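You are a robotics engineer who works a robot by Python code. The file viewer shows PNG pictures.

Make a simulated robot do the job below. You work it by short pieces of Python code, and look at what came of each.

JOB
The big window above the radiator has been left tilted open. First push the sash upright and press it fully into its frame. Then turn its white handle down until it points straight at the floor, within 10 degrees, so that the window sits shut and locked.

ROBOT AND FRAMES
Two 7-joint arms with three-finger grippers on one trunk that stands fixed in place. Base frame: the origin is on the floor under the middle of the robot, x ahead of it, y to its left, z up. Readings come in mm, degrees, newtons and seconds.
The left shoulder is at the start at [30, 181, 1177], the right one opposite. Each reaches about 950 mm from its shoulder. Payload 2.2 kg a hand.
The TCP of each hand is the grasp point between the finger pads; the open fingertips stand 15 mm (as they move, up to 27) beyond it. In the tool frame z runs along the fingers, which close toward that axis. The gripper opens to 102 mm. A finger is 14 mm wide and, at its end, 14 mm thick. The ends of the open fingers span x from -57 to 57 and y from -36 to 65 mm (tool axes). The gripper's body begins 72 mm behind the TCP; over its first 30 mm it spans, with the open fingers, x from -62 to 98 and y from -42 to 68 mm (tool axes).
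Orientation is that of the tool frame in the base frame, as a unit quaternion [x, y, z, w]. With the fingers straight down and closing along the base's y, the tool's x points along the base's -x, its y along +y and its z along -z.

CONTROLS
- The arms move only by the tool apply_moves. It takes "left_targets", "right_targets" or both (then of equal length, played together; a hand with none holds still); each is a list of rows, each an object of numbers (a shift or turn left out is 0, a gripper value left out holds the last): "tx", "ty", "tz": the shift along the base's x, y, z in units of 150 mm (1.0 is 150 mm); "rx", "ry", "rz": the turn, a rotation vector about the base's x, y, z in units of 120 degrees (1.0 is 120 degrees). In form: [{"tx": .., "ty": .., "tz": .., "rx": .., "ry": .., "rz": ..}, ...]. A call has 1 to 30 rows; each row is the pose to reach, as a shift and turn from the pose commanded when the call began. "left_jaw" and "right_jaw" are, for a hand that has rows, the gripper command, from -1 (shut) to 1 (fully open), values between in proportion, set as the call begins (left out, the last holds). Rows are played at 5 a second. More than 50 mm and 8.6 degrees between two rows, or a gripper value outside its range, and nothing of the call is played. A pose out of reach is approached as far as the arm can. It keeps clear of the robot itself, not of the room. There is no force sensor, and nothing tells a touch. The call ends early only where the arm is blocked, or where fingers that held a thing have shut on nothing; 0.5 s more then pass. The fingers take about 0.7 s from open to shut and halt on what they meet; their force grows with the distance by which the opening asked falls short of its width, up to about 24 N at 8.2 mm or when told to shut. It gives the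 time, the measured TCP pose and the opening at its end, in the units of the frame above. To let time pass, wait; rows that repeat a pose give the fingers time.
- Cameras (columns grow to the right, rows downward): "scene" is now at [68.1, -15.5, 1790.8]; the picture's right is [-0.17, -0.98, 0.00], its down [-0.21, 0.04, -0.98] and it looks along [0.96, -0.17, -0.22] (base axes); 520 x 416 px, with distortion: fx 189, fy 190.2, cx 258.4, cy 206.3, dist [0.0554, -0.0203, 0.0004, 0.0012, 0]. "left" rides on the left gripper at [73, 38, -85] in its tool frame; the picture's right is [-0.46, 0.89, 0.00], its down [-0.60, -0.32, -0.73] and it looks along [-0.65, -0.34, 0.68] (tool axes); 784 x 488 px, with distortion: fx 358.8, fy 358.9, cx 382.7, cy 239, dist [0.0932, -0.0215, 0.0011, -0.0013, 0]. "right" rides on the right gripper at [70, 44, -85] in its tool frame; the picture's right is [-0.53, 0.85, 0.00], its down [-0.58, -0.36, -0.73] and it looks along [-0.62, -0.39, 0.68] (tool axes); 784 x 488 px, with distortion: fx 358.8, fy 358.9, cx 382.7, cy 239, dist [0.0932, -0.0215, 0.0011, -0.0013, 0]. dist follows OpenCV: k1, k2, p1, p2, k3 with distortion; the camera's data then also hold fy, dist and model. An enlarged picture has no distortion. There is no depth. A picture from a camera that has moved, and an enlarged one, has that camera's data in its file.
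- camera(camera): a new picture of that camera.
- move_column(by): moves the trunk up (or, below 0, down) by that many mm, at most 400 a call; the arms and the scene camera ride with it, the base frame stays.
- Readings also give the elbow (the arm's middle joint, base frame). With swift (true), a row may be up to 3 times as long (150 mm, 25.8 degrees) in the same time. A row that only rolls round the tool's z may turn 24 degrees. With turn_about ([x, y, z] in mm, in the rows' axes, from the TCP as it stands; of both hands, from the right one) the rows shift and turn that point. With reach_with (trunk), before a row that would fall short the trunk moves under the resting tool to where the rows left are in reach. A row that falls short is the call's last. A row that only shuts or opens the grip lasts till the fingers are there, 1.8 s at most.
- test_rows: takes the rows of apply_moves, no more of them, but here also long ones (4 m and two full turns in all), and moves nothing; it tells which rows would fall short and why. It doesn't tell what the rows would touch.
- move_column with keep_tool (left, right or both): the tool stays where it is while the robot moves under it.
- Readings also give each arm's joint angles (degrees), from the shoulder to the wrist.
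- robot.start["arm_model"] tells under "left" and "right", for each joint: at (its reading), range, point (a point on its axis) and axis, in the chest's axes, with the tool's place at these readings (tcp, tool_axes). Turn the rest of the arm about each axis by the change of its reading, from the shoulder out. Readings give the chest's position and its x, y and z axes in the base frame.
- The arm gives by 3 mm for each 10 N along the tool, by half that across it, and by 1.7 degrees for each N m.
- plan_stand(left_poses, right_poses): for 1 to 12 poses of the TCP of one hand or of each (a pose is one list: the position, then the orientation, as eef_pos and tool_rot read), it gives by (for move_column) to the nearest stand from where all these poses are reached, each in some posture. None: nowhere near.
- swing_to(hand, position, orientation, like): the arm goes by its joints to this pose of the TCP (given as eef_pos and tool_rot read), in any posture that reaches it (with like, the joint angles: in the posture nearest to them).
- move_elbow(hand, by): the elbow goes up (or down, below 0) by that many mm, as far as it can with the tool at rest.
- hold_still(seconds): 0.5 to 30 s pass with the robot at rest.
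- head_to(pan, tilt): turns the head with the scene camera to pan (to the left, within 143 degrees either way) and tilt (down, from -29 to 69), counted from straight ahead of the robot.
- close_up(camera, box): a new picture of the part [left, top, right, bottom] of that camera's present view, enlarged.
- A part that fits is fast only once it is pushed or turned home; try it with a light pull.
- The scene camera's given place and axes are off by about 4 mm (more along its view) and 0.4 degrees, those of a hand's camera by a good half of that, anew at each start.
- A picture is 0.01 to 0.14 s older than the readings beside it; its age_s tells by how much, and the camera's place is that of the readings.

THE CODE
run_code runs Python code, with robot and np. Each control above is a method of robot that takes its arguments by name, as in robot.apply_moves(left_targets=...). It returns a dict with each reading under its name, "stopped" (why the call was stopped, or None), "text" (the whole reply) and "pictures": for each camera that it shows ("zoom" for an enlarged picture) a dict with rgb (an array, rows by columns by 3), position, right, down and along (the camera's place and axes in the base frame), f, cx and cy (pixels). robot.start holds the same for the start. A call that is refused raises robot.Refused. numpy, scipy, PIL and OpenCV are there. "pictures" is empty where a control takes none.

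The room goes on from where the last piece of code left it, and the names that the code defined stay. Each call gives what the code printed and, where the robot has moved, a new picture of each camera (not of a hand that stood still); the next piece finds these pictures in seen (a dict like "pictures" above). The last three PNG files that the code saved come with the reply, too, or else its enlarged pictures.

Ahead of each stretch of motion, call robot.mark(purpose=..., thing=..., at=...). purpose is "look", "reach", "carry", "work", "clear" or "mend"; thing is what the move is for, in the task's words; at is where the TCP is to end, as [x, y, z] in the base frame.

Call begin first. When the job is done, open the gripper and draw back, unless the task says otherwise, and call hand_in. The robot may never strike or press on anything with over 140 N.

Request:
begin()

```text
The code runs in /workdir/runs/start0.
t: 0.0
left_eef_pos: [430.8, 182.2, 1419.8]
left_tool_rot: [0.0, 1.0, -0.001, 0.0]
left_opening: 100.0
left_joint angles: [-22.3, 11.5, -7.1, 79.0, -19.1, 103.7, 18.9]
left_elbow: [116.7, 273.8, 1534.7]
right_eef_pos: [537.9, -52.8, 1246.2]
right_tool_rot: [0.0, 1.0, 0.0, 0.0]
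right_opening: 99.5
right_joint angles: [-24.0, 22.1, 13.2, 72.0, -18.5, 81.5, 28.2]
right_elbow: [223.6, -207.0, 1493.3]
trunk travel left (down, up): [-262.0, 278.0]
chest position: [2.4, 0.2, 1176.8]
chest axes: [[1.0, 0.0, -0.0028], [0.0, 1.0, -0.0004], [0.0028, 0.0004, 1.0]]
head pan, tilt: [-9.9, 12.3]
at 0 s; pictures: scene, right, left
```

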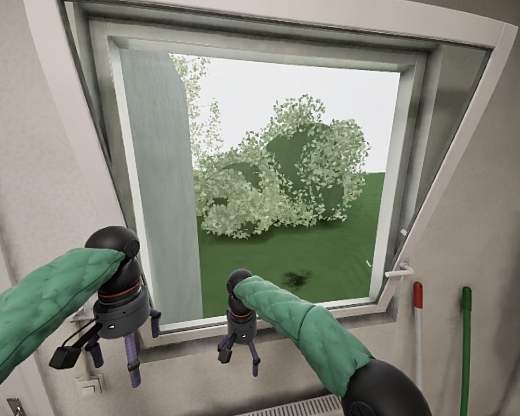

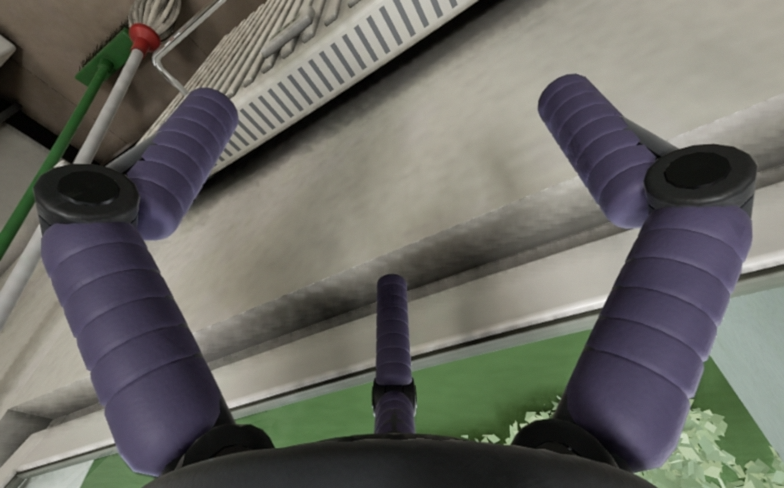

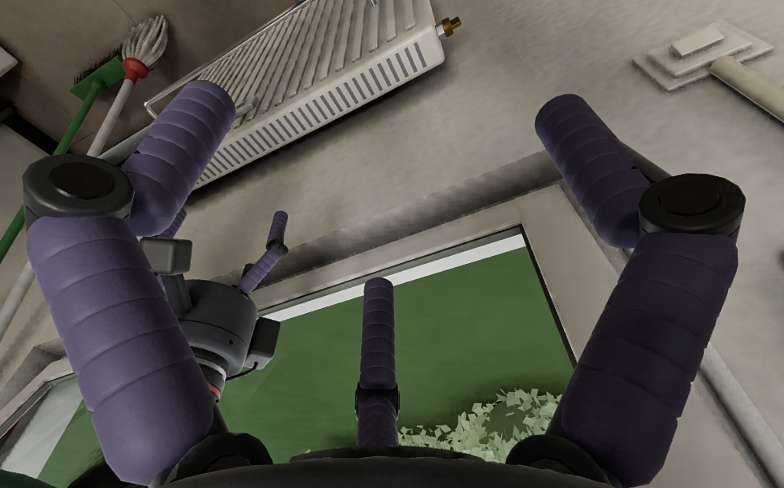

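```python
print(robot.start.keys())
print(robot.start['arm_model'])
for k,v in robot.start['pictures'].items():
    print(k,{a:b for a,b in v.items() if a!='rgb'})
from PIL import Image
Image.fromarray(robot.start['pictures']['scene']['rgb']).resize((1560,1248),Image.LANCZOS).save('s0.png')
z=robot.close_up(camera='scene',box=[360,220,450,310])
print(z['text'])
Image.fromarray(z['pictures']['zoom']['rgb']).save('z0.png')
print({a:b for a,b in z['pictures']['zoom'].items() if a!='rgb'})
```

```text
dict_keys(['stopped', 'text', 't', 'left_eef_pos', 'left_tool_rot', 'left_opening', 'left_joint angles', 'left_elbow', 'right_eef_pos', 'right_tool_rot', 'right_opening', 'right_joint angles', 'right_elbow', 'trunk travel left (down, up)', 'chest position', 'chest axes', 'head pan, tilt', 'pictures', 'arm_model'])
{'left': {'at': [-22.3, 11.46, -7.11, 78.99, -19.1, 103.69, 18.87], 'range': [[-129.0, 129.0], [-84.0, 118.0], [-26.0, 95.0], [2.0, 147.0], [-164.0, 164.0], [-115.0, 115.0], [-172.0, 172.0]], 'point': [[27.2, 123.4, -155.9], [26.7, 180.7, 1.5], [60.7, 230.3, 178.8], [108.4, 274.7, 358.4], [205.8, 254.4, 419.9], [421.6, 180.5, 476.4], [421.9, 180.6, 406.4]], 'axis': [[-0.0026, 0.3425, 0.9395], [0.3803, 0.8693, -0.3158], [0.3803, 0.8693, -0.3158], [0.3803, 0.8693, -0.3158], [-0.9183, 0.3144, -0.2406], [0.3235, 0.9462, 0.0019], [-0.0045, -0.0004, 1.0]], 'slides': [False, False, False, False, False, False, False], 'tcp': [422.6, 180.6, 247.9], 'tool_axes': [[-1.0, 0.0, -0.0045], [0.0, 1.0, 0.0004], [0.0045, 0.0004, -1.0]]}, 'right': {'at': [-24.0, 22.14, 13.17, 72.04, -18.49, 81.46, 28.16], 'range': [[-129.0, 129.0], [-84.0, 118.0], [-26.0, 95.0], [2.0, 147.0], [-164.0, 164.0], [-115.0, 115.0], [-172.0, 172.0]], 'point': [[27.2, -124.3, -156.0], [26.7, -181.8, 1.3], [90.7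, -214.3, 174.2], [217.5, -206.1, 316.9], [324.2, -162.5, 336.6], [529.3, -52.8, 302.7], [529.6, -52.7, 232.7]], 'axis': [[0.0026, 0.3433, -0.9392], [-0.4076, 0.858, 0.3125], [-0.4076, 0.858, 0.3125], [-0.4076, 0.858, 0.3125], [0.8724, 0.467, -0.1443], [-0.4722, 0.8815, -0.0014], [0.0044, 0.0008, -1.0]], 'slides': [False, False, False, False, False, False, False], 'tcp': [530.3, -52.6, 74.2], 'tool_axes': [[-1.0, -0.0002, -0.0044], [-0.0002, 1.0, 0.0008], [0.0044, 0.0008, -1.0]]}}
scene {'position': array([  68.1,  -15.5, 1790.8]), 'right': array([-1.724e-01, -9.850e-01,  9.000e-04]), 'down': array([-0.2132,  0.0364, -0.9763]), 'along': array([ 0.9617, -0.1685, -0.2163]), 'f': 189.0, 'cx': 258.4, 'cy': 206.3, 'fy': 190.2, 'dist': array([ 0.0554, -0.0203,  0.0004,  0.0012,  0.    ]), 'model': 'radial', 'age_s': 0.042}
right {'position': array([ 466.3,   -5.5, 1330.5]), 'right': array([ 5.328e-01,  8.462e-01, -1.000e-04]), 'down': array([ 0.5783, -0.364 ,  0.7301]), 'along': array([ 0.6178, -0.3891, -0.6833]), 'f': 358.8, 'cx': 382.7, 'cy': 239.0, 'fy': 358.9, 'dist': array([ 0.0932, -0.0215,  0.0011, -0.0013,  0.    ]), 'model': 'radial', 'age_s': 0.041}
left {'position': array([ 357.2,  220.7, 1505.2]), 'right': array([ 4.636e-01,  8.860e-01, -4.000e-04]), 'down': array([ 0.6054, -0.3165,  0.7303]), 'along': array([ 0.6469, -0.3388, -0.6831]), 'f': 358.8, 'cx': 382.7, 'cy': 239.0, 'fy': 358.9, 'dist': array([ 0.0932, -0.0215,  0.0011, -0.0013,  0.    ]), 'model': 'radial', 'age_s': 0.026}
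4.78 times; it has an f, cx and cy of its own
{'position': array([  68.1,  -15.5, 1790.8]), 'right': array([-1.724e-01, -9.850e-01,  9.000e-04]), 'down': array([-0.2132,  0.0364, -0.9763]), 'along': array([ 0.9617, -0.1685, -0.2163]), 'f': 902.5, 'cx': -416.9, 'cy': -62.5, 'age_s': 0.042}
at 0 s; pictures: s0.png, z0.png
```

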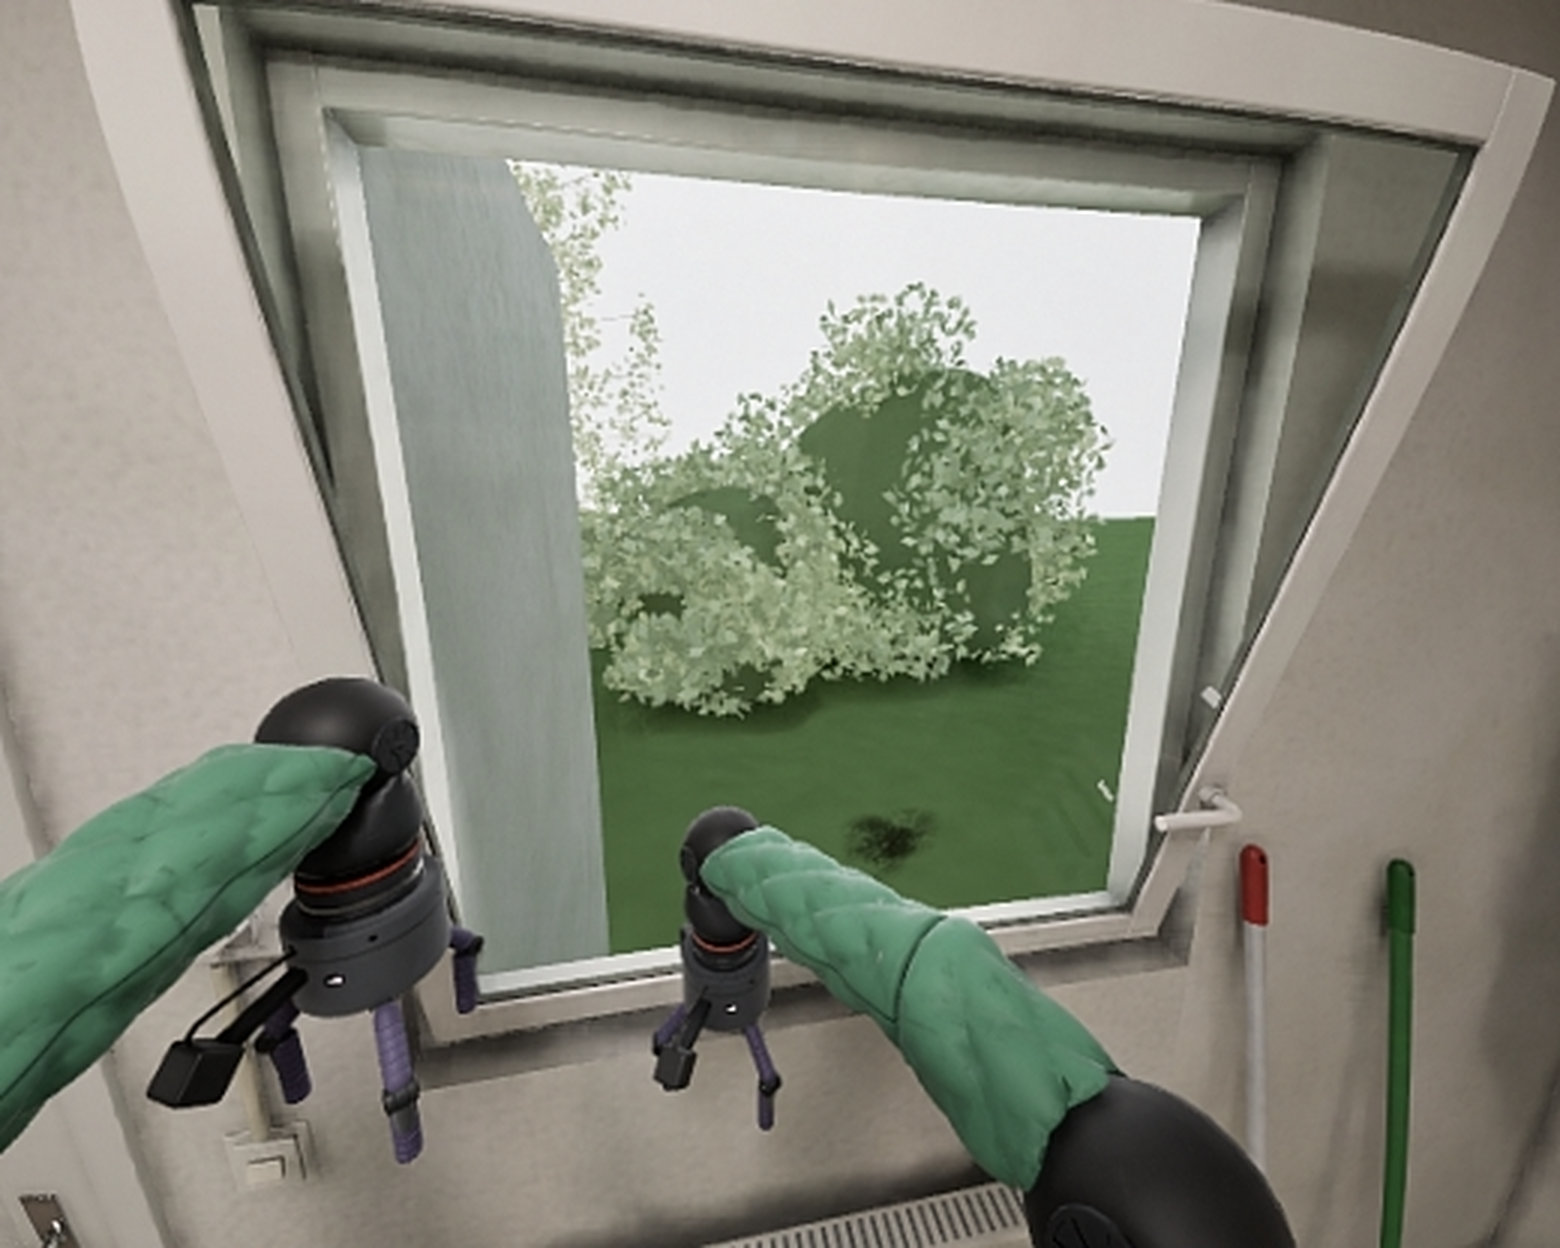

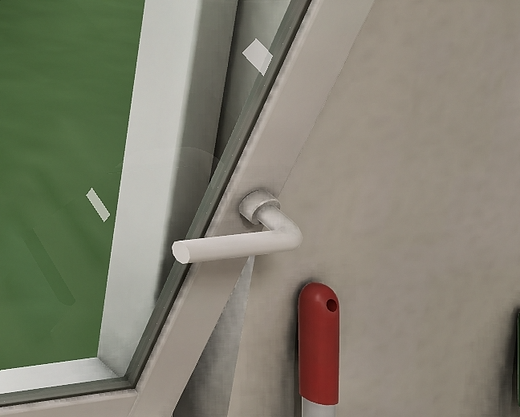

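```python
import cv2
from scipy.spatial.transform import Rotation as R
from PIL import ImageDraw
def ray(p,u,v):
    if 'dist' in p and p.get('dist') is not None:
        K=np.array([[p['f'],0,p['cx']],[0,p.get('fy',p['f']),p['cy']],[0,0,1]])
        x,y=cv2.undistortPointsIter(np.array([[[u,v]]],float),K,np.array(p['dist']),None,None,(3,100,1e-9))[0,0]
    else:
        x,y=(u-p['cx'])/p['f'],(v-p['cy'])/p.get('fy',p['f'])
    d=np.array(p['right'])*x+np.array(p['down'])*y+np.array(p['along'])
    return np.array(p['position'],float),d/np.linalg.norm(d)
def proj(p,X):
    X=np.atleast_2d(np.array(X,float))-p['position']
    c=np.stack([X@p['right'],X@p['down'],X@p['along']],1)
    K=np.array([[p['f'],0,p['cx']],[0,p.get('fy',p['f']),p['cy']],[0,0,1]])
    d=np.array(p['dist']) if p.get('dist') is not None else np.zeros(5)
    return cv2.projectPoints(c,np.zeros(3),np.zeros(3),K,d)[0][:,0]
def tri(rays):
    A=np.zeros((3,3));b=np.zeros(3)
    for o,d in rays:
        M=np.eye(3)-np.outer(d,d);A+=M;b+=M@o
    X=np.linalg.solve(A,b)
    return X,[float(np.linalg.norm(np.cross(X-o,d))) for o,d in rays]
Z={}
def zoom(name,cam,box):
    z=robot.close_up(camera=cam,box=box)['pictures']['zoom'];Z[name]=z;return z
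def grid(p,scale=2,step=50):
    im=Image.fromarray(p['rgb']);w,h=im.size
    im=im.resize((w*scale,h*scale),Image.LANCZOS);d=ImageDraw.Draw(im)
    for x in range(0,w,step):
        d.line([(x*scale,0),(x*scale,8)],fill='yellow');d.text((x*scale+2,8),str(x),fill='yellow')
    for y in range(0,h,step):
        d.line([(0,y*scale),(8,y*scale)],fill='yellow');d.text((10,y*scale),str(y),fill='yellow')
    return im
def sheet(names,fn,cols=2):
    ims=[Image.fromarray(Z[n]['rgb']) for n in names]
    W=max(i.size[0] for i in ims);H=max(i.size[1] for i in ims)
    S=Image.new('RGB',(W*cols,H*((len(ims)+cols-1)//cols)))
    for k,i in enumerate(ims): S.paste(i,((k%cols)*W,(k//cols)*H))
    S.save(fn);print(fn,W,H,[i.size for i in ims])
zoom('sBL','scene',[125,305,205,369]);zoom('sBR','scene',[340,275,420,339]);zoom('sTR','scene',[440,0,520,64]);zoom('sTL','scene',[50,0,130,64])
sheet(['sTL','sTR','sBL','sBR'],'a.png')
zoom('lBL','left',[470,140,630,260]);zoom('lBR','left',[0,320,140,440]);zoom('rBR','right',[0,380,140,488])
sheet(['lBL','lBR','rBR'],'b.png')
```

```text
a.png 520 417 [(520, 417), (520, 417), (520, 417), (520, 417)]
b.png 784 488 [(784, 488), (784, 488), (784, 488)]
at 0 s; pictures: a.png, b.png
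```

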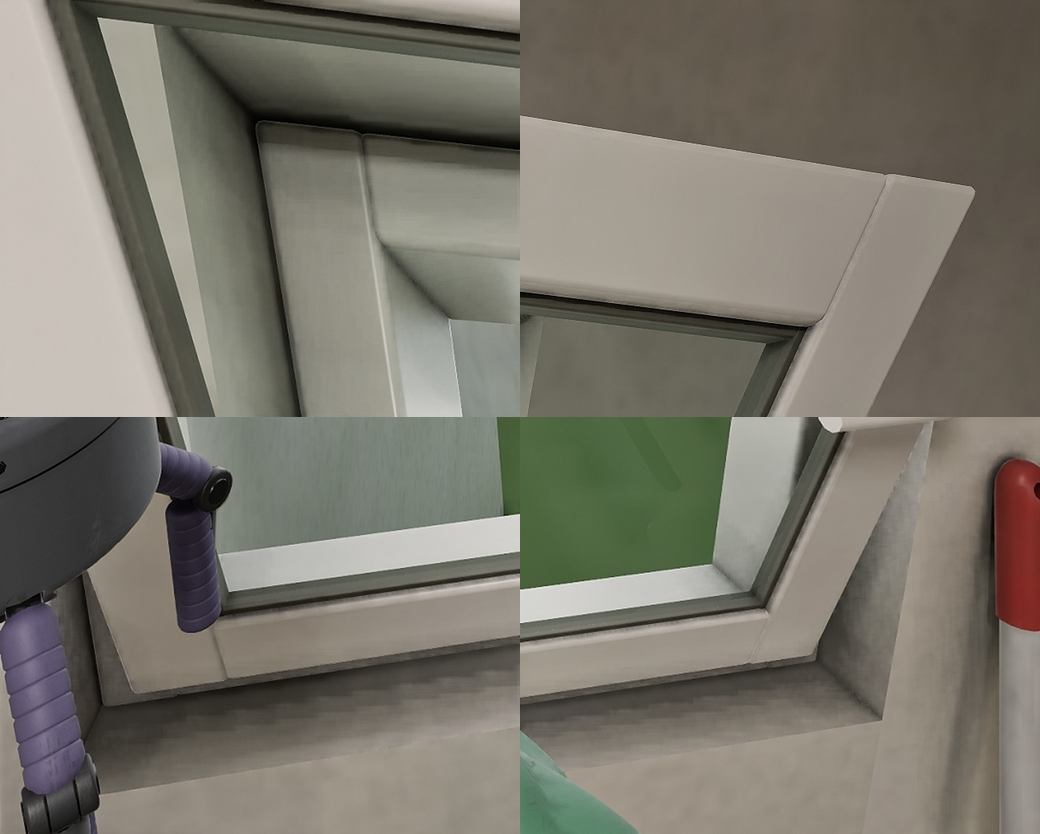

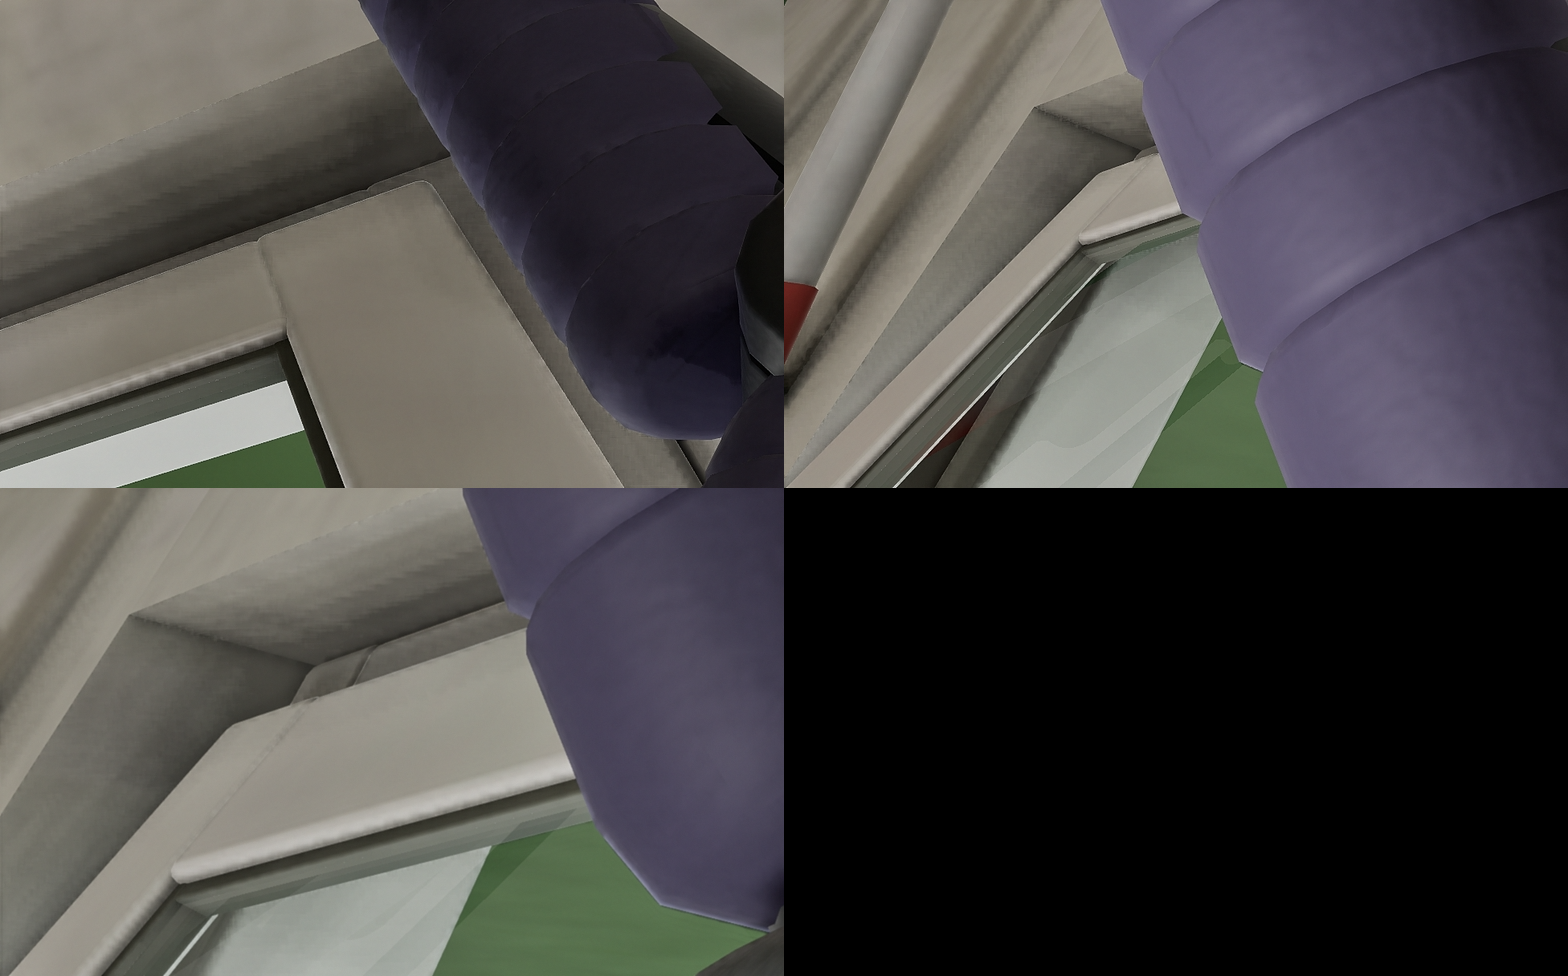

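```python
np.set_printoptions(precision=3,suppress=True)
def T(*a):
    X,e=tri([ray(Z[n],u,v) for n,u,v in a]);print(X.round(1),np.round(e,1));return X
BL=T(('sBL',133,276),('lBL',428,182))
BLj=T(('sBL',228,263),('lBL',259,239))
BR=T(('sBR',296,238),('lBR',313,175),('rBR',232,237))
RBR=T(('sBR',362,303),('lBR',251,107),('rBR',131,126))
BRi=T(('sBR',248,194),('lBR',298,240),('rBR',175,389))
u=BR-BL;print(np.linalg.norm(u),np.degrees(np.arctan2(u[0],-u[1])))
def onplane(r,P,n):
    o,d=r;return o+d*((P-o)@n)/(d@n)
u[2]=0;u/=np.linalg.norm(u)
TR=onplane(ray(Z['sTR'],975-520,188),BR,u);print(TR, TR-BR,np.linalg.norm(TR-BR))
TRi=onplane(ray(Z['sTR'],818-520,323),BRi,u);print(TRi,TRi-BRi)
```

```text
[ 685.2  276.6 1168.4] [1.9 1.9]
[ 684.6  228.7 1168.2] [1.8 1.8]
[ 682.3 -676.  1172.8] [0.3 2.5 2.2]
[ 650.9 -700.6 1146. ] [0.6 2.2 2.8]
[ 672.8 -625.2 1219.8] [0.6 2.  2.4]
952.6049364890646 -0.17582272289917128
[ 461.611 -675.356 2091.37 ] [-220.646    0.677  918.571] 944.6999824089775
[ 471.517 -624.562 2042.739] [-201.321    0.618  822.958]
at 0 s; pictures: none, as the robot has not moved
```

```python
z=zoom('h','scene',[378,252,424,289]);grid(z,2).save('h.png')
zoom('hw','scene',[330,150,520,302]);grid(Z['hw'],2).save('hw.png')
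tilt=np.radians(13.6)
nS=np.array([np.cos(tilt),0,np.sin(tilt)])
```

```text
at 0 s; pictures: h.png, hw.png
```

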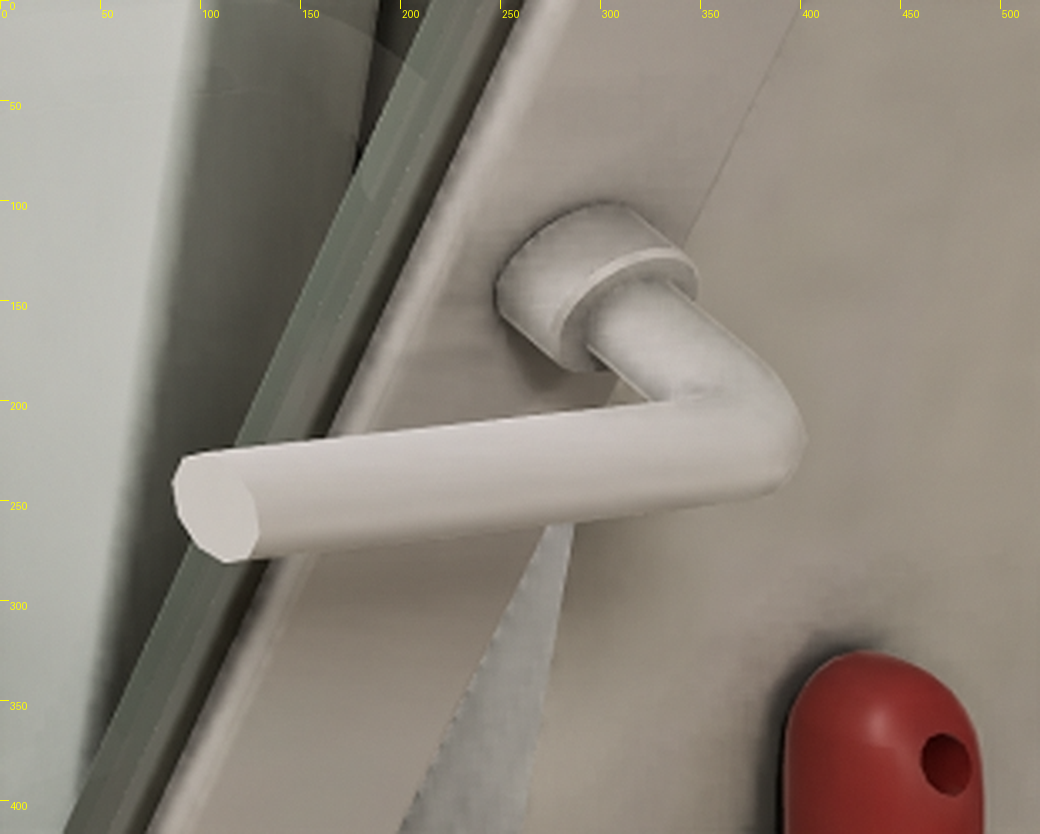

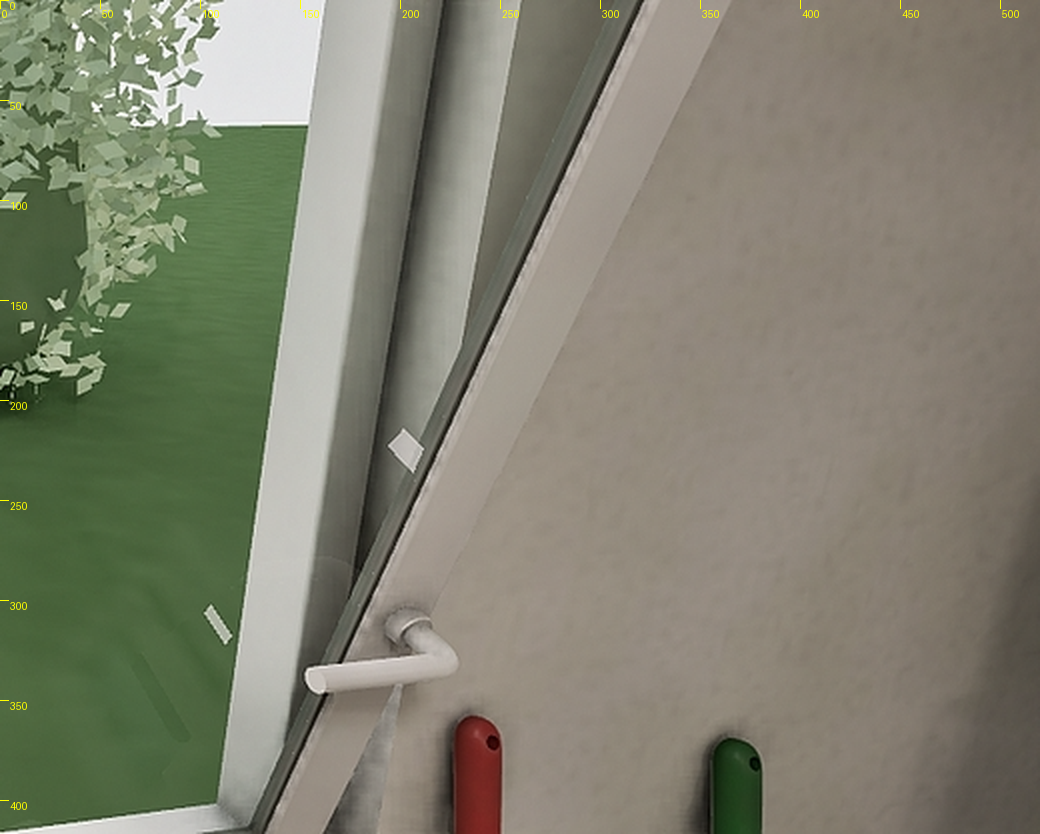

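```python
P0=(BL+BR)/2
ro=onplane(ray(Z['h'],283,132),BR,nS);print('rosette',ro, np.linalg.norm((ro-BR)[[0,2]]))
o,d=ray(Z['h'],376,222)
el,e=tri([(o,d),(ro,nS)]);print('elbow',el,e,(ro-el)@nS)
en=onplane(ray(Z['h'],108,254),el,nS);print('end',en,en-el)
print('dia',52/Z['h']['f']*((en-o)@Z['h']['along']))
# red and green sticks, guess x=638
for uv in [(238,360),(368,372)]:
    print(onplane(ray(Z['hw'],*uv),np.array([638,0,0]),np.array([1,0,0])))
# frame corner
for x in (690,700,710,720,730): print(x,onplane(ray(Z['sTL'],257,122),np.array([x,0,0]),np.array([1,0,0])),onplane(ray(Z['sBL'],102,705-417),np.array([x,0,0]),np.array([1,0,0])))
print(onplane(ray(Z['sTL'],157,26),np.array([651,0,0]),np.array([1,0,0])))
T(('sBR',818-520,660-417),('rBR',312,665-488))
T(('sBR',712-520,563-417),('rBR',490,846-488))
```

```text
rosette [ 619.543 -651.363 1432.028] 266.70769480708344
elbow [ 582.972 -650.565 1422.097] [1.3216846236253528, 1.3216846236248596] 37.88001045443849
end [ 583.508 -554.361 1419.884] [ 0.535 96.204 -2.213]
dia 15.877320293030985
[ 638.    -752.563 1333.999]
[  638.    -1000.637  1284.955]
690 [ 690.     295.144 2134.055] [ 690.     295.581 1155.929]
700 [ 700.     300.14  2139.574] [ 700.     300.583 1145.72 ]
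710 [ 710.     305.135 2145.094] [ 710.     305.585 1135.512]
720 [ 720.     310.13  2150.613] [ 720.     310.587 1125.303]
730 [ 730.     315.125 2156.133] [ 730.     315.589 1115.095]
[ 651.     302.914 2138.582]
[ 701.  -700.2 1146.6] [1.9 1.9]
[ 754.1 -654.  1191.2] [0.6 0.6]
at 0 s; pictures: none, as the robot has not moved
```

```python
zoom('L','scene',[0,230,200,416]);grid(Z['L'],2).save('L.png')
zoom('L2','scene',[0,40,240,240]);grid(Z['L2'],2).save('L2.png')
state=dict(robot.start)
cmd={h:(np.array(state[h+'_eef_pos']),R.from_quat(state[h+'_tool_rot'])) for h in('left','right')}
def rows(h,poses):
    p0,r0=cmd[h];out=[]
    for p,r in poses:
        t=(np.array(p)-p0)/150;w=np.degrees((r*r0.inv()).as_rotvec())/120
        out.append(dict(tx=t[0],ty=t[1],tz=t[2],rx=w[0],ry=w[1],rz=w[2]))
    return [{k:float(v) for k,v in o.items()} for o in out]
def path(a,b,n,via=None,ease=True):
    (p0,r0),(p1,r1)=a,b;w=(r1*r0.inv()).as_rotvec();out=[]
    for i in range(1,n+1):
        s=i/n
        if ease: s=0.5*s+0.5*(3*s*s-2*s**3)
        p=(1-s)*np.array(p0)+s*np.array(p1) if via is None else (1-s)**2*np.array(p0)+2*s*(1-s)*np.array(via)+s*s*np.array(p1)
        out.append((p,R.from_rotvec(w*s)*r0))
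    return out
Rf=R.from_matrix(np.array([[0,0,-1],[0,1,0],[1,0,0]]).T)
Rg=R.from_matrix(np.array([[0,1,0],[0,0,1],[1,0,0]]).T)
print(np.degrees((Rg*cmd['right'][1].inv()).magnitude()))
for zz in (1650,1720,1780):
  RL=R.from_euler('y',-10,degrees=True)*Rf
  x0=683-(zz-1172)*np.tan(tilt)
  pl=path(cmd['left'],([x0-60,252,zz-10],RL),8)+[([x0,252,zz+5],RL),([690,252,zz+15],RL)]
  print(zz,robot.test_rows(left_targets=rows('left',pl))['text'])
pr=path(cmd['right'],([500,-590,1437],Rg),12)+[([644,-590,1437],Rg)]
for a in (30,60,90):
    Q=R.from_euler('x',-a,degrees=True);pr.append((np.array([644,-651,1442])+Q.apply([0,61,-5]),Q*Rg))
print(robot.test_rows(right_targets=rows('right',pr)))
```

```text
119.99999999999999
1650 every row is in reach
1720 every row is in reach
1780 every row is in reach
{'stopped': None, 'text': 'every row is in reach', 'every row is in reach': '', 'pictures': {}}
at 0 s; pictures: scene, L.png, L2.png
```

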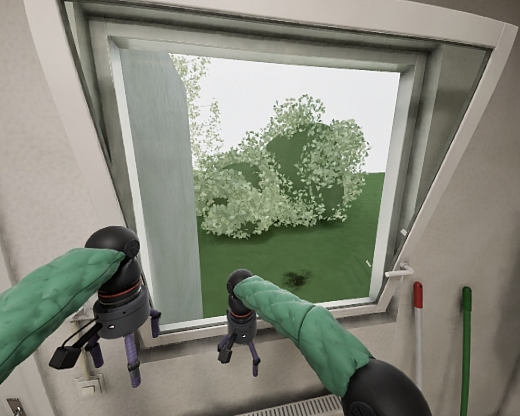

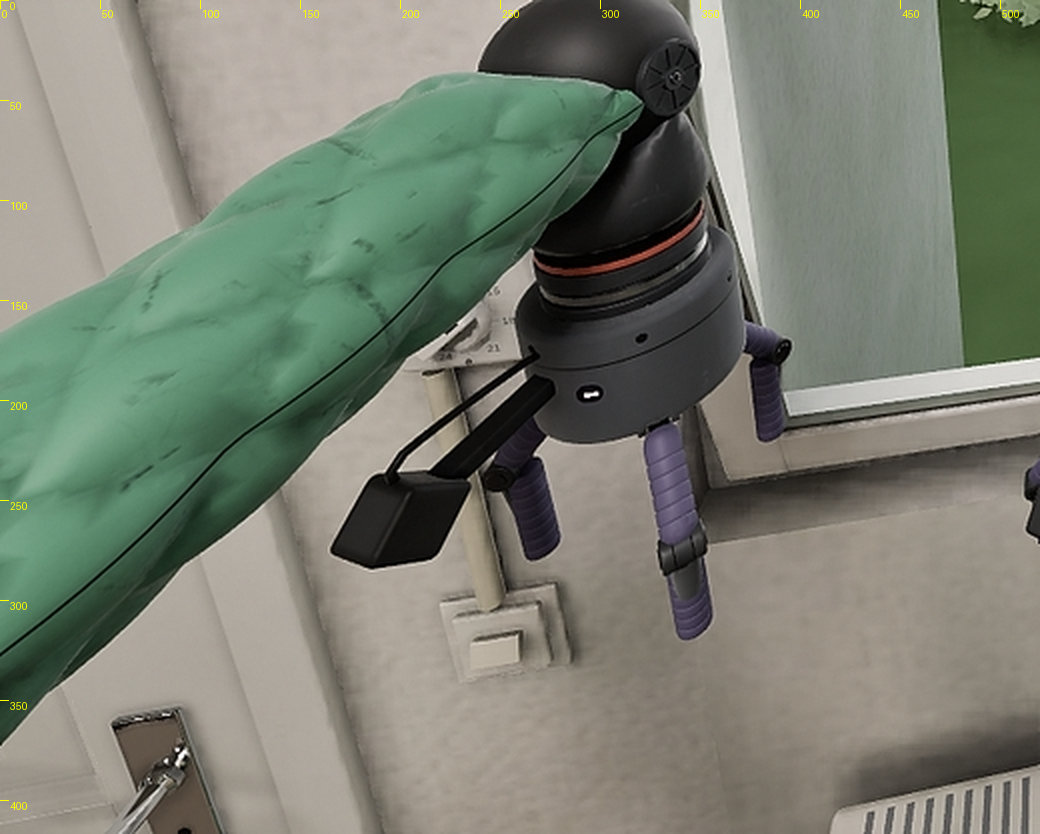

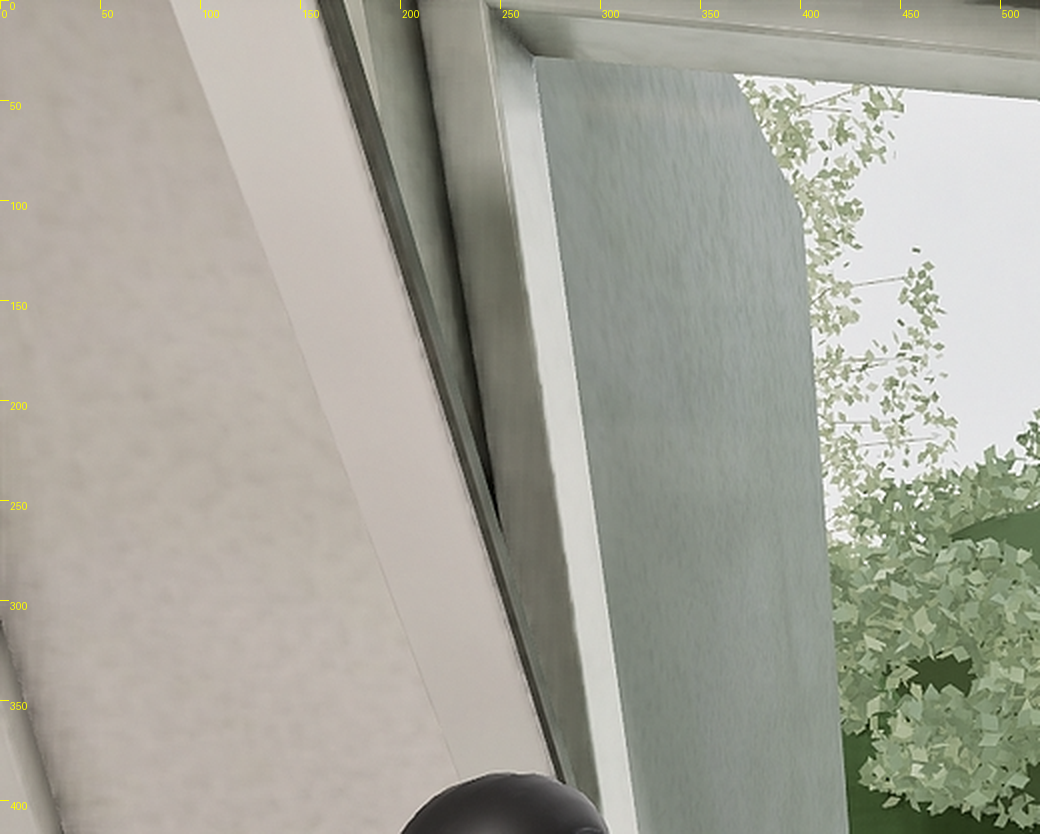

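```python
RL=R.from_euler('y',-7,degrees=True)*Rf
pl=path(cmd['left'],([490,252,1712],RL),19,via=[425,225,1570])
pr=path(cmd['right'],([525,-591,1436],Rg),19,via=[440,-420,1330])
pts=np.array([[x,y,z] for x in(-57,57) for y in(-36,65) for z in (15,-40)]+[[x,y,z] for x in(-62,98) for y in(-42,68) for z in (-72,-110)]+[[x,y,z] for x in(-45,45) for y in(-45,45) for z in (-230,-270)])
for P,h in((pl,'left'),(pr,'right')):
    print([int(((BR-(p+r.apply(pts)))@nS).min()) for p,r in [cmd[h]]+P])
def go(left=None,right=None,**kw):
    global state
    a=dict(kw)
    if left:a['left_targets']=rows('left',left)
    if right:a['right_targets']=rows('right',right)
    state=robot.apply_moves(**a);print(state['text'])
    for h,P in(('left',left),('right',right)):
        if P:
            cmd[h]=(np.array(P[-1][0],float),P[-1][1])
            print(h,'err',np.array(state[h+'_eef_pos'])-cmd[h][0],np.degrees((R.from_quat(state[h+'_tool_rot'])*cmd[h][1].inv()).as_rotvec()))
    return state
print(robot.test_rows(left_targets=rows('left',pl),right_targets=rows('right',pr))['text'])
for uv in [(187,270),(242,260),(150,165),(208,155)]: print(onplane(ray(Z['L2'],*uv),BL,nS))
```

```text
[79, 90, 104, 111, 115, 111, 105, 99, 93, 87, 81, 75, 69, 64, 59, 54, 49, 45, 41, 38]
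[15, 27, 43, 56, 65, 73, 73, 73, 73, 72, 72, 72, 71, 70, 69, 68, 66, 64, 62, 61]
every row is in reach
[ 537.296  278.289 1779.637]
[ 534.881  225.348 1789.62 ]
[ 514.402  277.28  1874.268]
[ 511.994  227.454 1884.223]
at 0 s; pictures: scene
```

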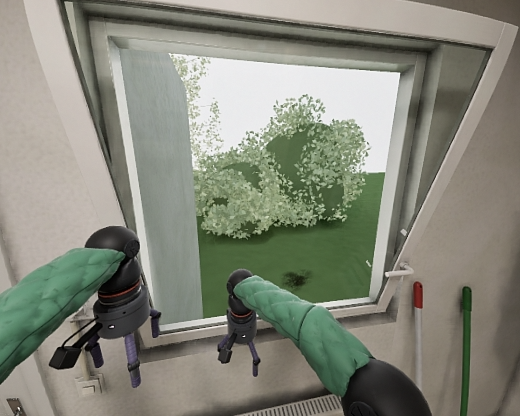

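```python
robot.mark(purpose='reach',thing='window sash',at=[490,252,1712])
go(left=pl,right=pr,left_jaw=-1,right_jaw=0.35);
```

```text
t: 5.5
left_eef_pos: [489.3, 251.8, 1713.5]
left_tool_rot: [-0.002, 0.663, 0.002, 0.749]
left_opening: 0.0
left_joint angles: [-25.4, -12.6, -7.0, 93.6, -70.7, 24.6, 45.9]
left_elbow: [-31.1, 335.9, 1516.0]
right_eef_pos: [522.2, -589.2, 1436.4]
right_tool_rot: [0.5, 0.5, 0.499, 0.501]
right_opening: 66.8
right_joint angles: [48.3, -7.7, 18.0, 82.1, 92.3, 48.2, -23.6]
right_elbow: [59.7, -336.9, 1505.8]
left joints allow a turn about the tool's z of: [210.0, -130.0]
right joints allow a turn about the tool's z of: [190.0, -180.0]
trunk travel left (down, up): [-262.0, 278.0]
chest position: [2.4, 0.4, 1175.9]
chest axes: [[1.0, 0.0, -0.0015], [0.0, 1.0, 0.0006], [0.0015, -0.0006, 1.0]]
head pan, tilt: [-9.9, 12.3]
left err [-0.7 -0.2  1.5] [-0.02   0.029  0.323]
right err [-2.8  1.8  0.4] [-0.115 -0.    -0.115]
at 5 s; pictures: scene, right, left
```

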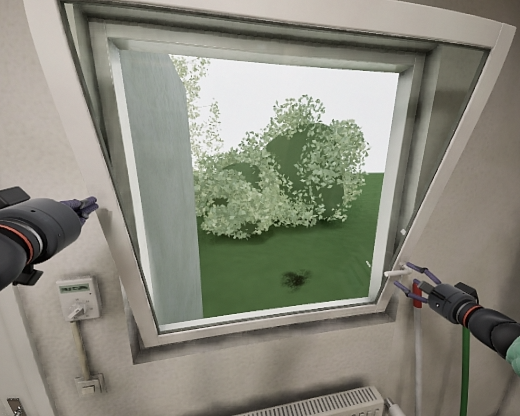

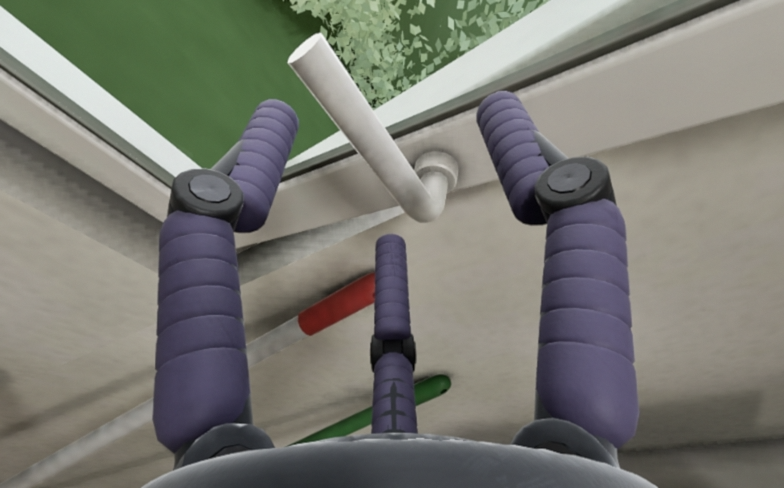

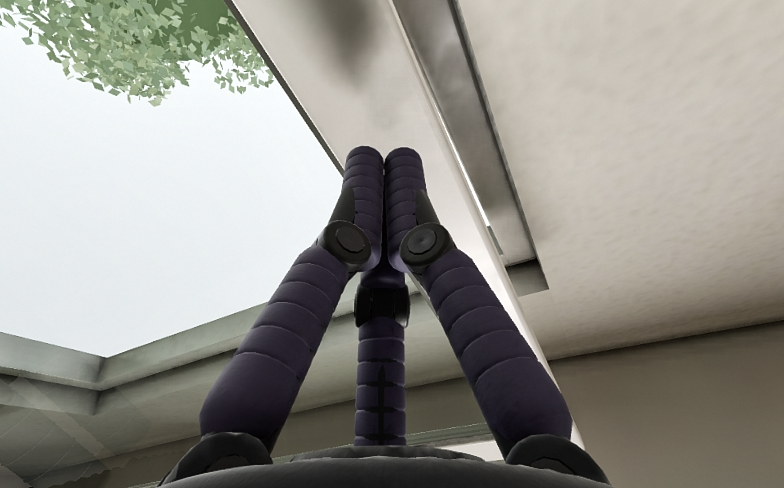

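```python
Z['r1']=seen['right'];Z['l1']=seen['left'];Z['s1']=seen['scene']
zoom('rh','right',[240,20,580,232]);grid(Z['rh'],2).save('rh.png')
print(proj(Z['rh'],[ro,el,en]))
def overlay(p,lines,fn,sc=2):
    im=grid(p,sc);d=ImageDraw.Draw(im)
    for a,b in lines:
        q=proj(p,np.linspace(a,b,30))*sc
        for x,y in q:
            if abs(x)<5000 and abs(y)<5000:d.ellipse([x-1.5,y-1.5,x+1.5,y+1.5],fill='red')
    im.save(fn)
up=np.array([-np.sin(tilt),0,np.cos(tilt)])
overlay(Z['l1'],[(BL+up*480,BL+up*945),(BLj+up*480,BLj+up*900)],'lo.png')
# fingertip length
print(proj(Z['l1'],[np.array(state['left_eef_pos'])+RL.apply([0,0,k]) for k in (0,10,15,20,27)]))
```

```text
[[443.83  351.998]
 [419.265 460.353]
 [144.922 122.362]]
[[379.923 219.403]
 [379.954 199.497]
 [379.968 190.324]
 [379.979 181.612]
 [379.994 170.125]]
at 5 s; pictures: rh.png, lo.png
```

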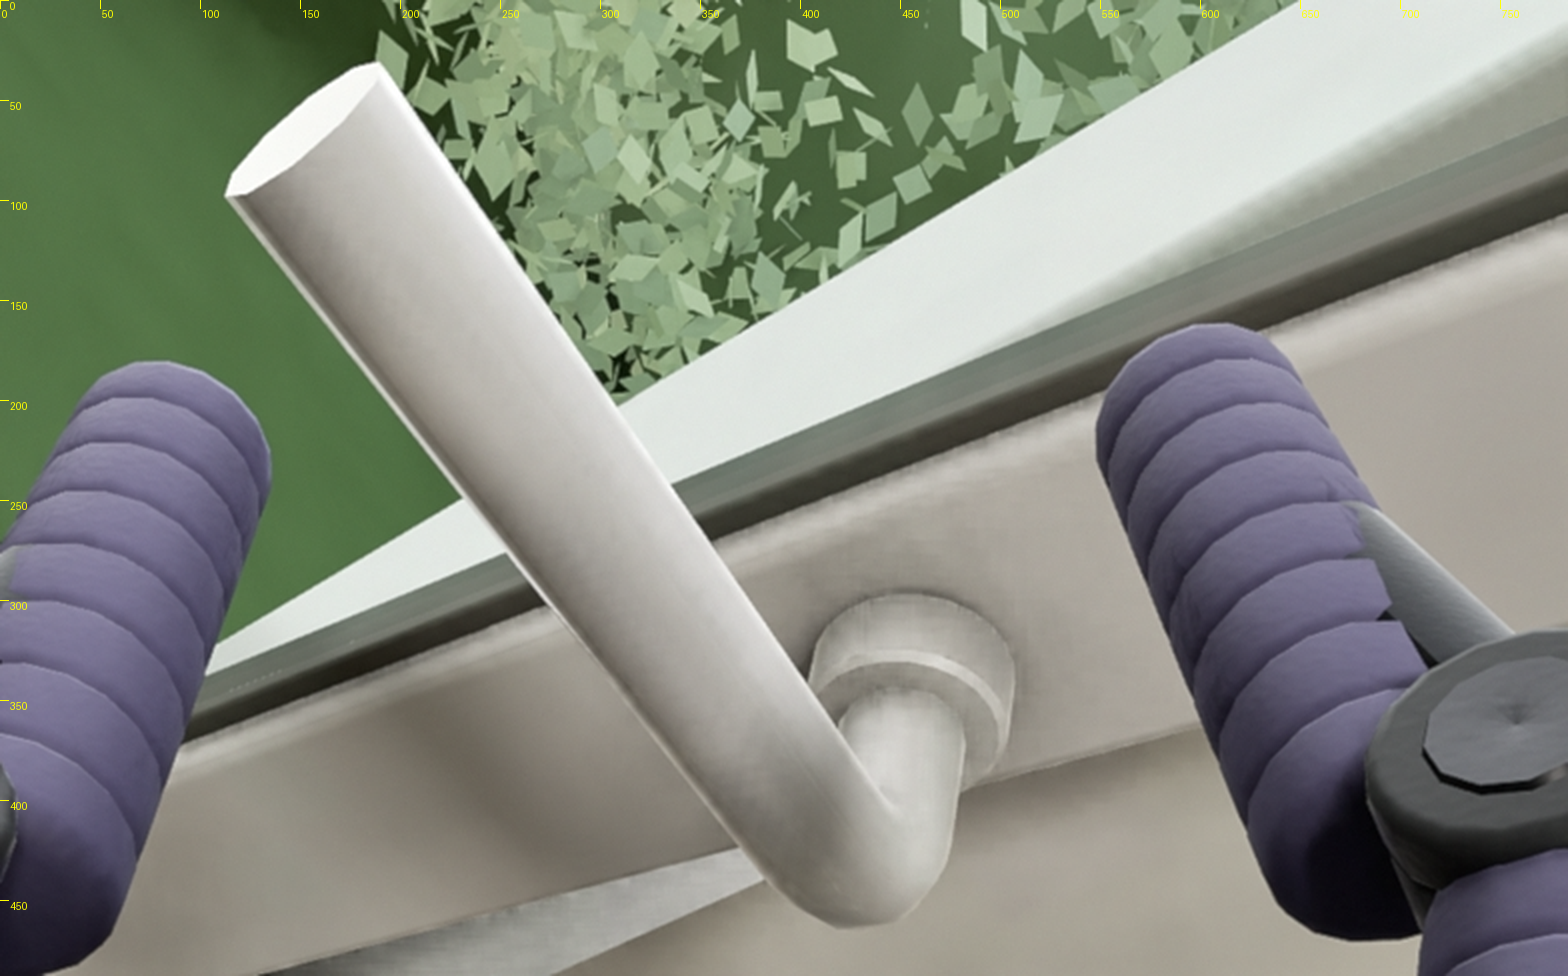

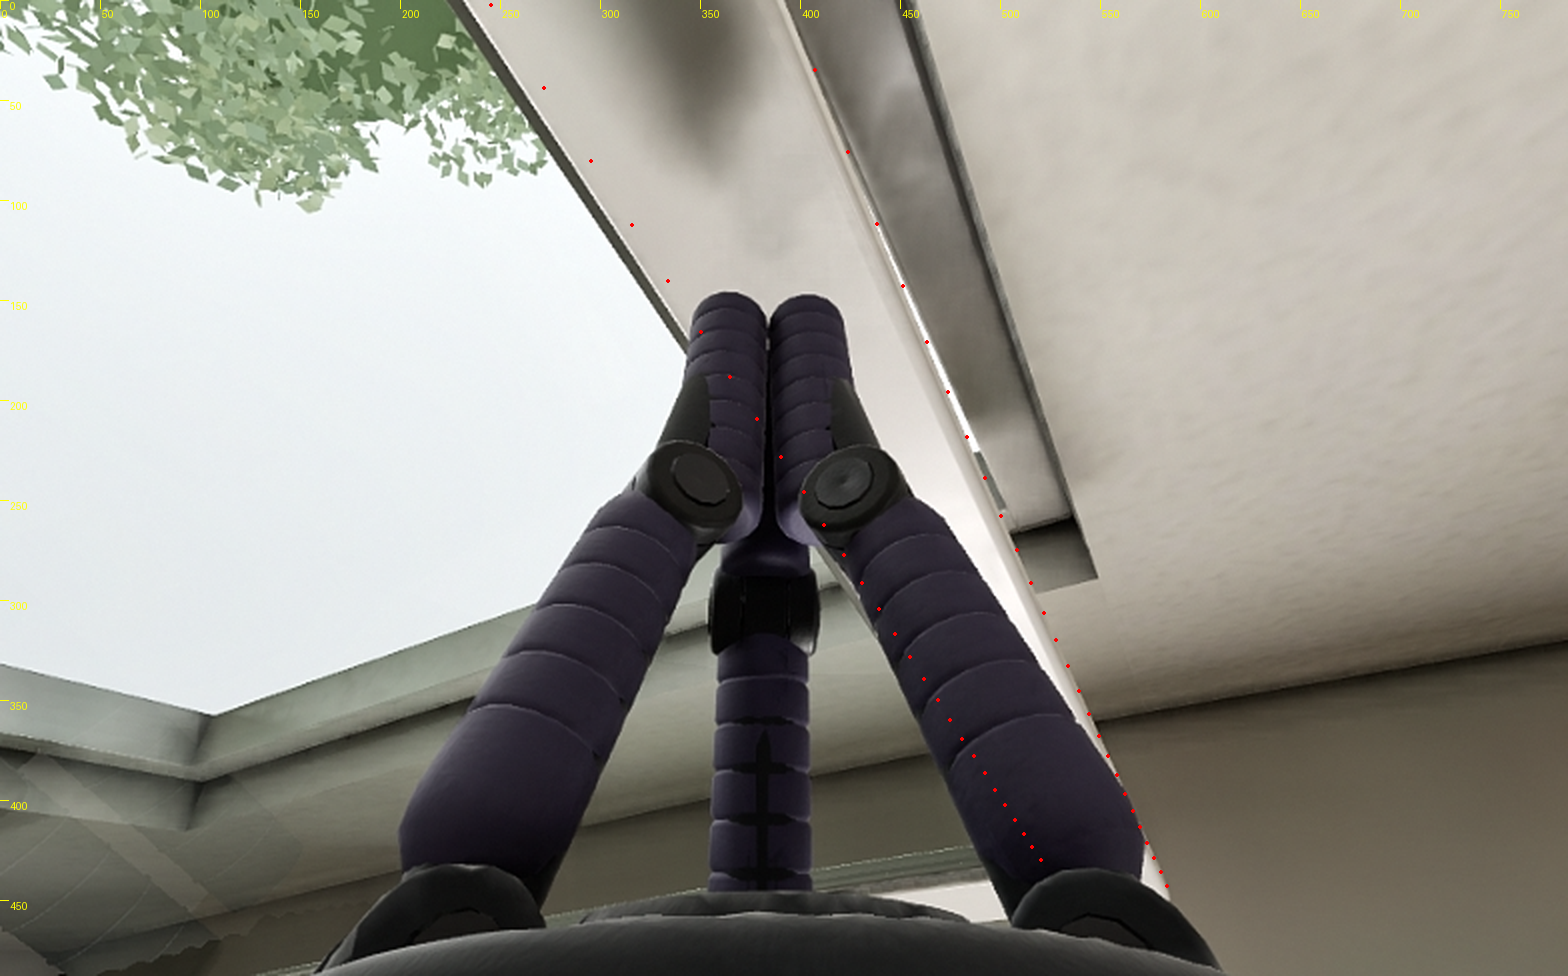

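```python
en1=T(('h',108,254),('rh',151,65))
ro1=T(('h',283,132),('rh',456,338))
rt1=T(('h',313,155),('rh',452,366))
el1=T(('h',376,222),('rh',428,430))
print(en1-el1,(ro1-en1)@nS,(BR-ro1)@nS,(BR-en1)@nS)
print('dia',102/Z['rh']['f']*((en1-Z['rh']['position'])@Z['rh']['along']))
T(('hw',238,365),('r1',385,282))
T(('hw',368,378),('r1',443,384))
for uv in [(236,0),(340,158),(386,0),(547,365)]: print(onplane(ray(Z['l1'],*uv),BL,nS))
```

```text
[ 574.8 -545.5 1428.2] [1.9 1.9]
[ 610.5 -641.9 1438.3] [0.9 0.9]
[ 598.2 -640.1 1437. ] [0.6 0.6]
[ 564.4 -626.9 1434.7] [0.3 0.3]
[10.459 81.366 -6.57 ] 37.08715409201076 7.269894167202473 44.35704825921324
dia 15.722838689754692
[ 593.4 -698.9 1364.5] [3.3 3.3]
[  640.1 -1006.6  1273.4] [0.9 0.9]
[ 565.969  225.908 1661.117]
[ 549.772  226.183 1728.065]
[ 560.328  274.271 1684.433]
[ 497.941  275.731 1942.31 ]
at 5 s; pictures: none, as the robot has not moved
```

```python
H=np.array([701,251,1173.]);tip0=np.array([552.7,251,1716.])
def pushpose(a):
    tip=H+R.from_euler('y',a,degrees=True).apply(tip0-H)
    r=R.from_euler('y',-7+7*min(a,13.0)/13.0,degrees=True)*Rf
    return (tip-r.apply([0,0,25]),r)
c=pushpose(0)
pl=path(cmd['left'],c,4,ease=False)+[pushpose(a) for a in (0.8,1.8,3,4.3,5.6,6.9,8.2,9.4,10.5,11.4,12.1,12.6,13.0)]
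print(c[0],pl[-1][0])
robot.mark(purpose='work',thing='window sash',at=[float(v) for v in pl[-1][0]])
go(left=pl);
```

```text
[ 527.886  251.    1712.953] [ 653.649  251.    1735.443]
t: 9.2
left_eef_pos: [645.8, 250.8, 1738.1]
left_tool_rot: [0.0, 0.706, 0.002, 0.708]
left_opening: 0.0
left_joint angles: [-18.0, 18.1, -11.5, 56.3, -35.5, 31.9, 10.9]
left_elbow: [141.1, 271.6, 1528.0]
right_eef_pos: [521.2, -591.5, 1436.1]
right_tool_rot: [0.5, 0.499, 0.5, 0.501]
right_opening: 66.8
right_joint angles: [48.2, -7.6, 18.0, 82.1, 92.4, 48.2, -23.6]
right_elbow: [59.7, -336.9, 1505.8]
left joints allow a turn about the tool's z of: [180.0, -160.0]
trunk travel left (down, up): [-262.0, 278.0]
chest position: [-0.1, -1.4, 1176.6]
chest axes: [[1.0, 0.0, -0.0002], [0.0, 1.0, 0.001], [0.0002, -0.001, 1.0]]
head pan, tilt: [-9.9, 12.3]
left err [-7.849 -0.2    2.657] [ 0.162 -0.162  0.162]
at 9 s; pictures: scene, left
```

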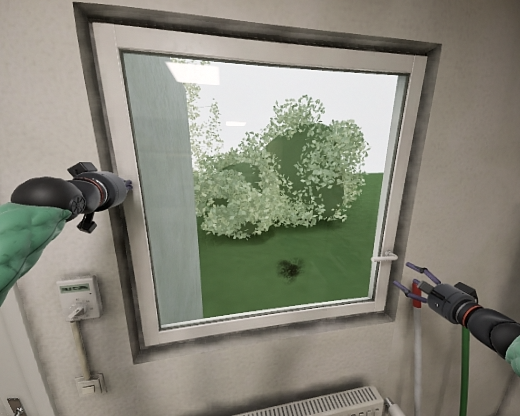

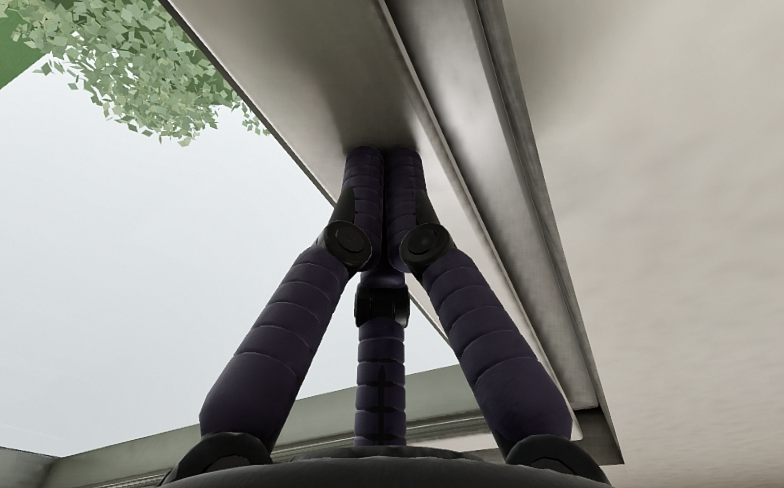

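```python
zoom('sTL2','scene',[65,0,145,64]);zoom('sTR2','scene',[380,30,460,94]);zoom('sBL2','scene',[125,305,205,369]);zoom('sBR2','scene',[340,275,420,339])
sheet(['sTL2','sTR2','sBL2','sBR2'],'a.png')
zoom('lT2','left',[500,360,660,470]);grid(Z['lT2'],2).save('b.png')
```

```text
a.png 520 417 [(520, 417), (520, 417), (520, 417), (520, 417)]
at 9 s; pictures: a.png, b.png
```

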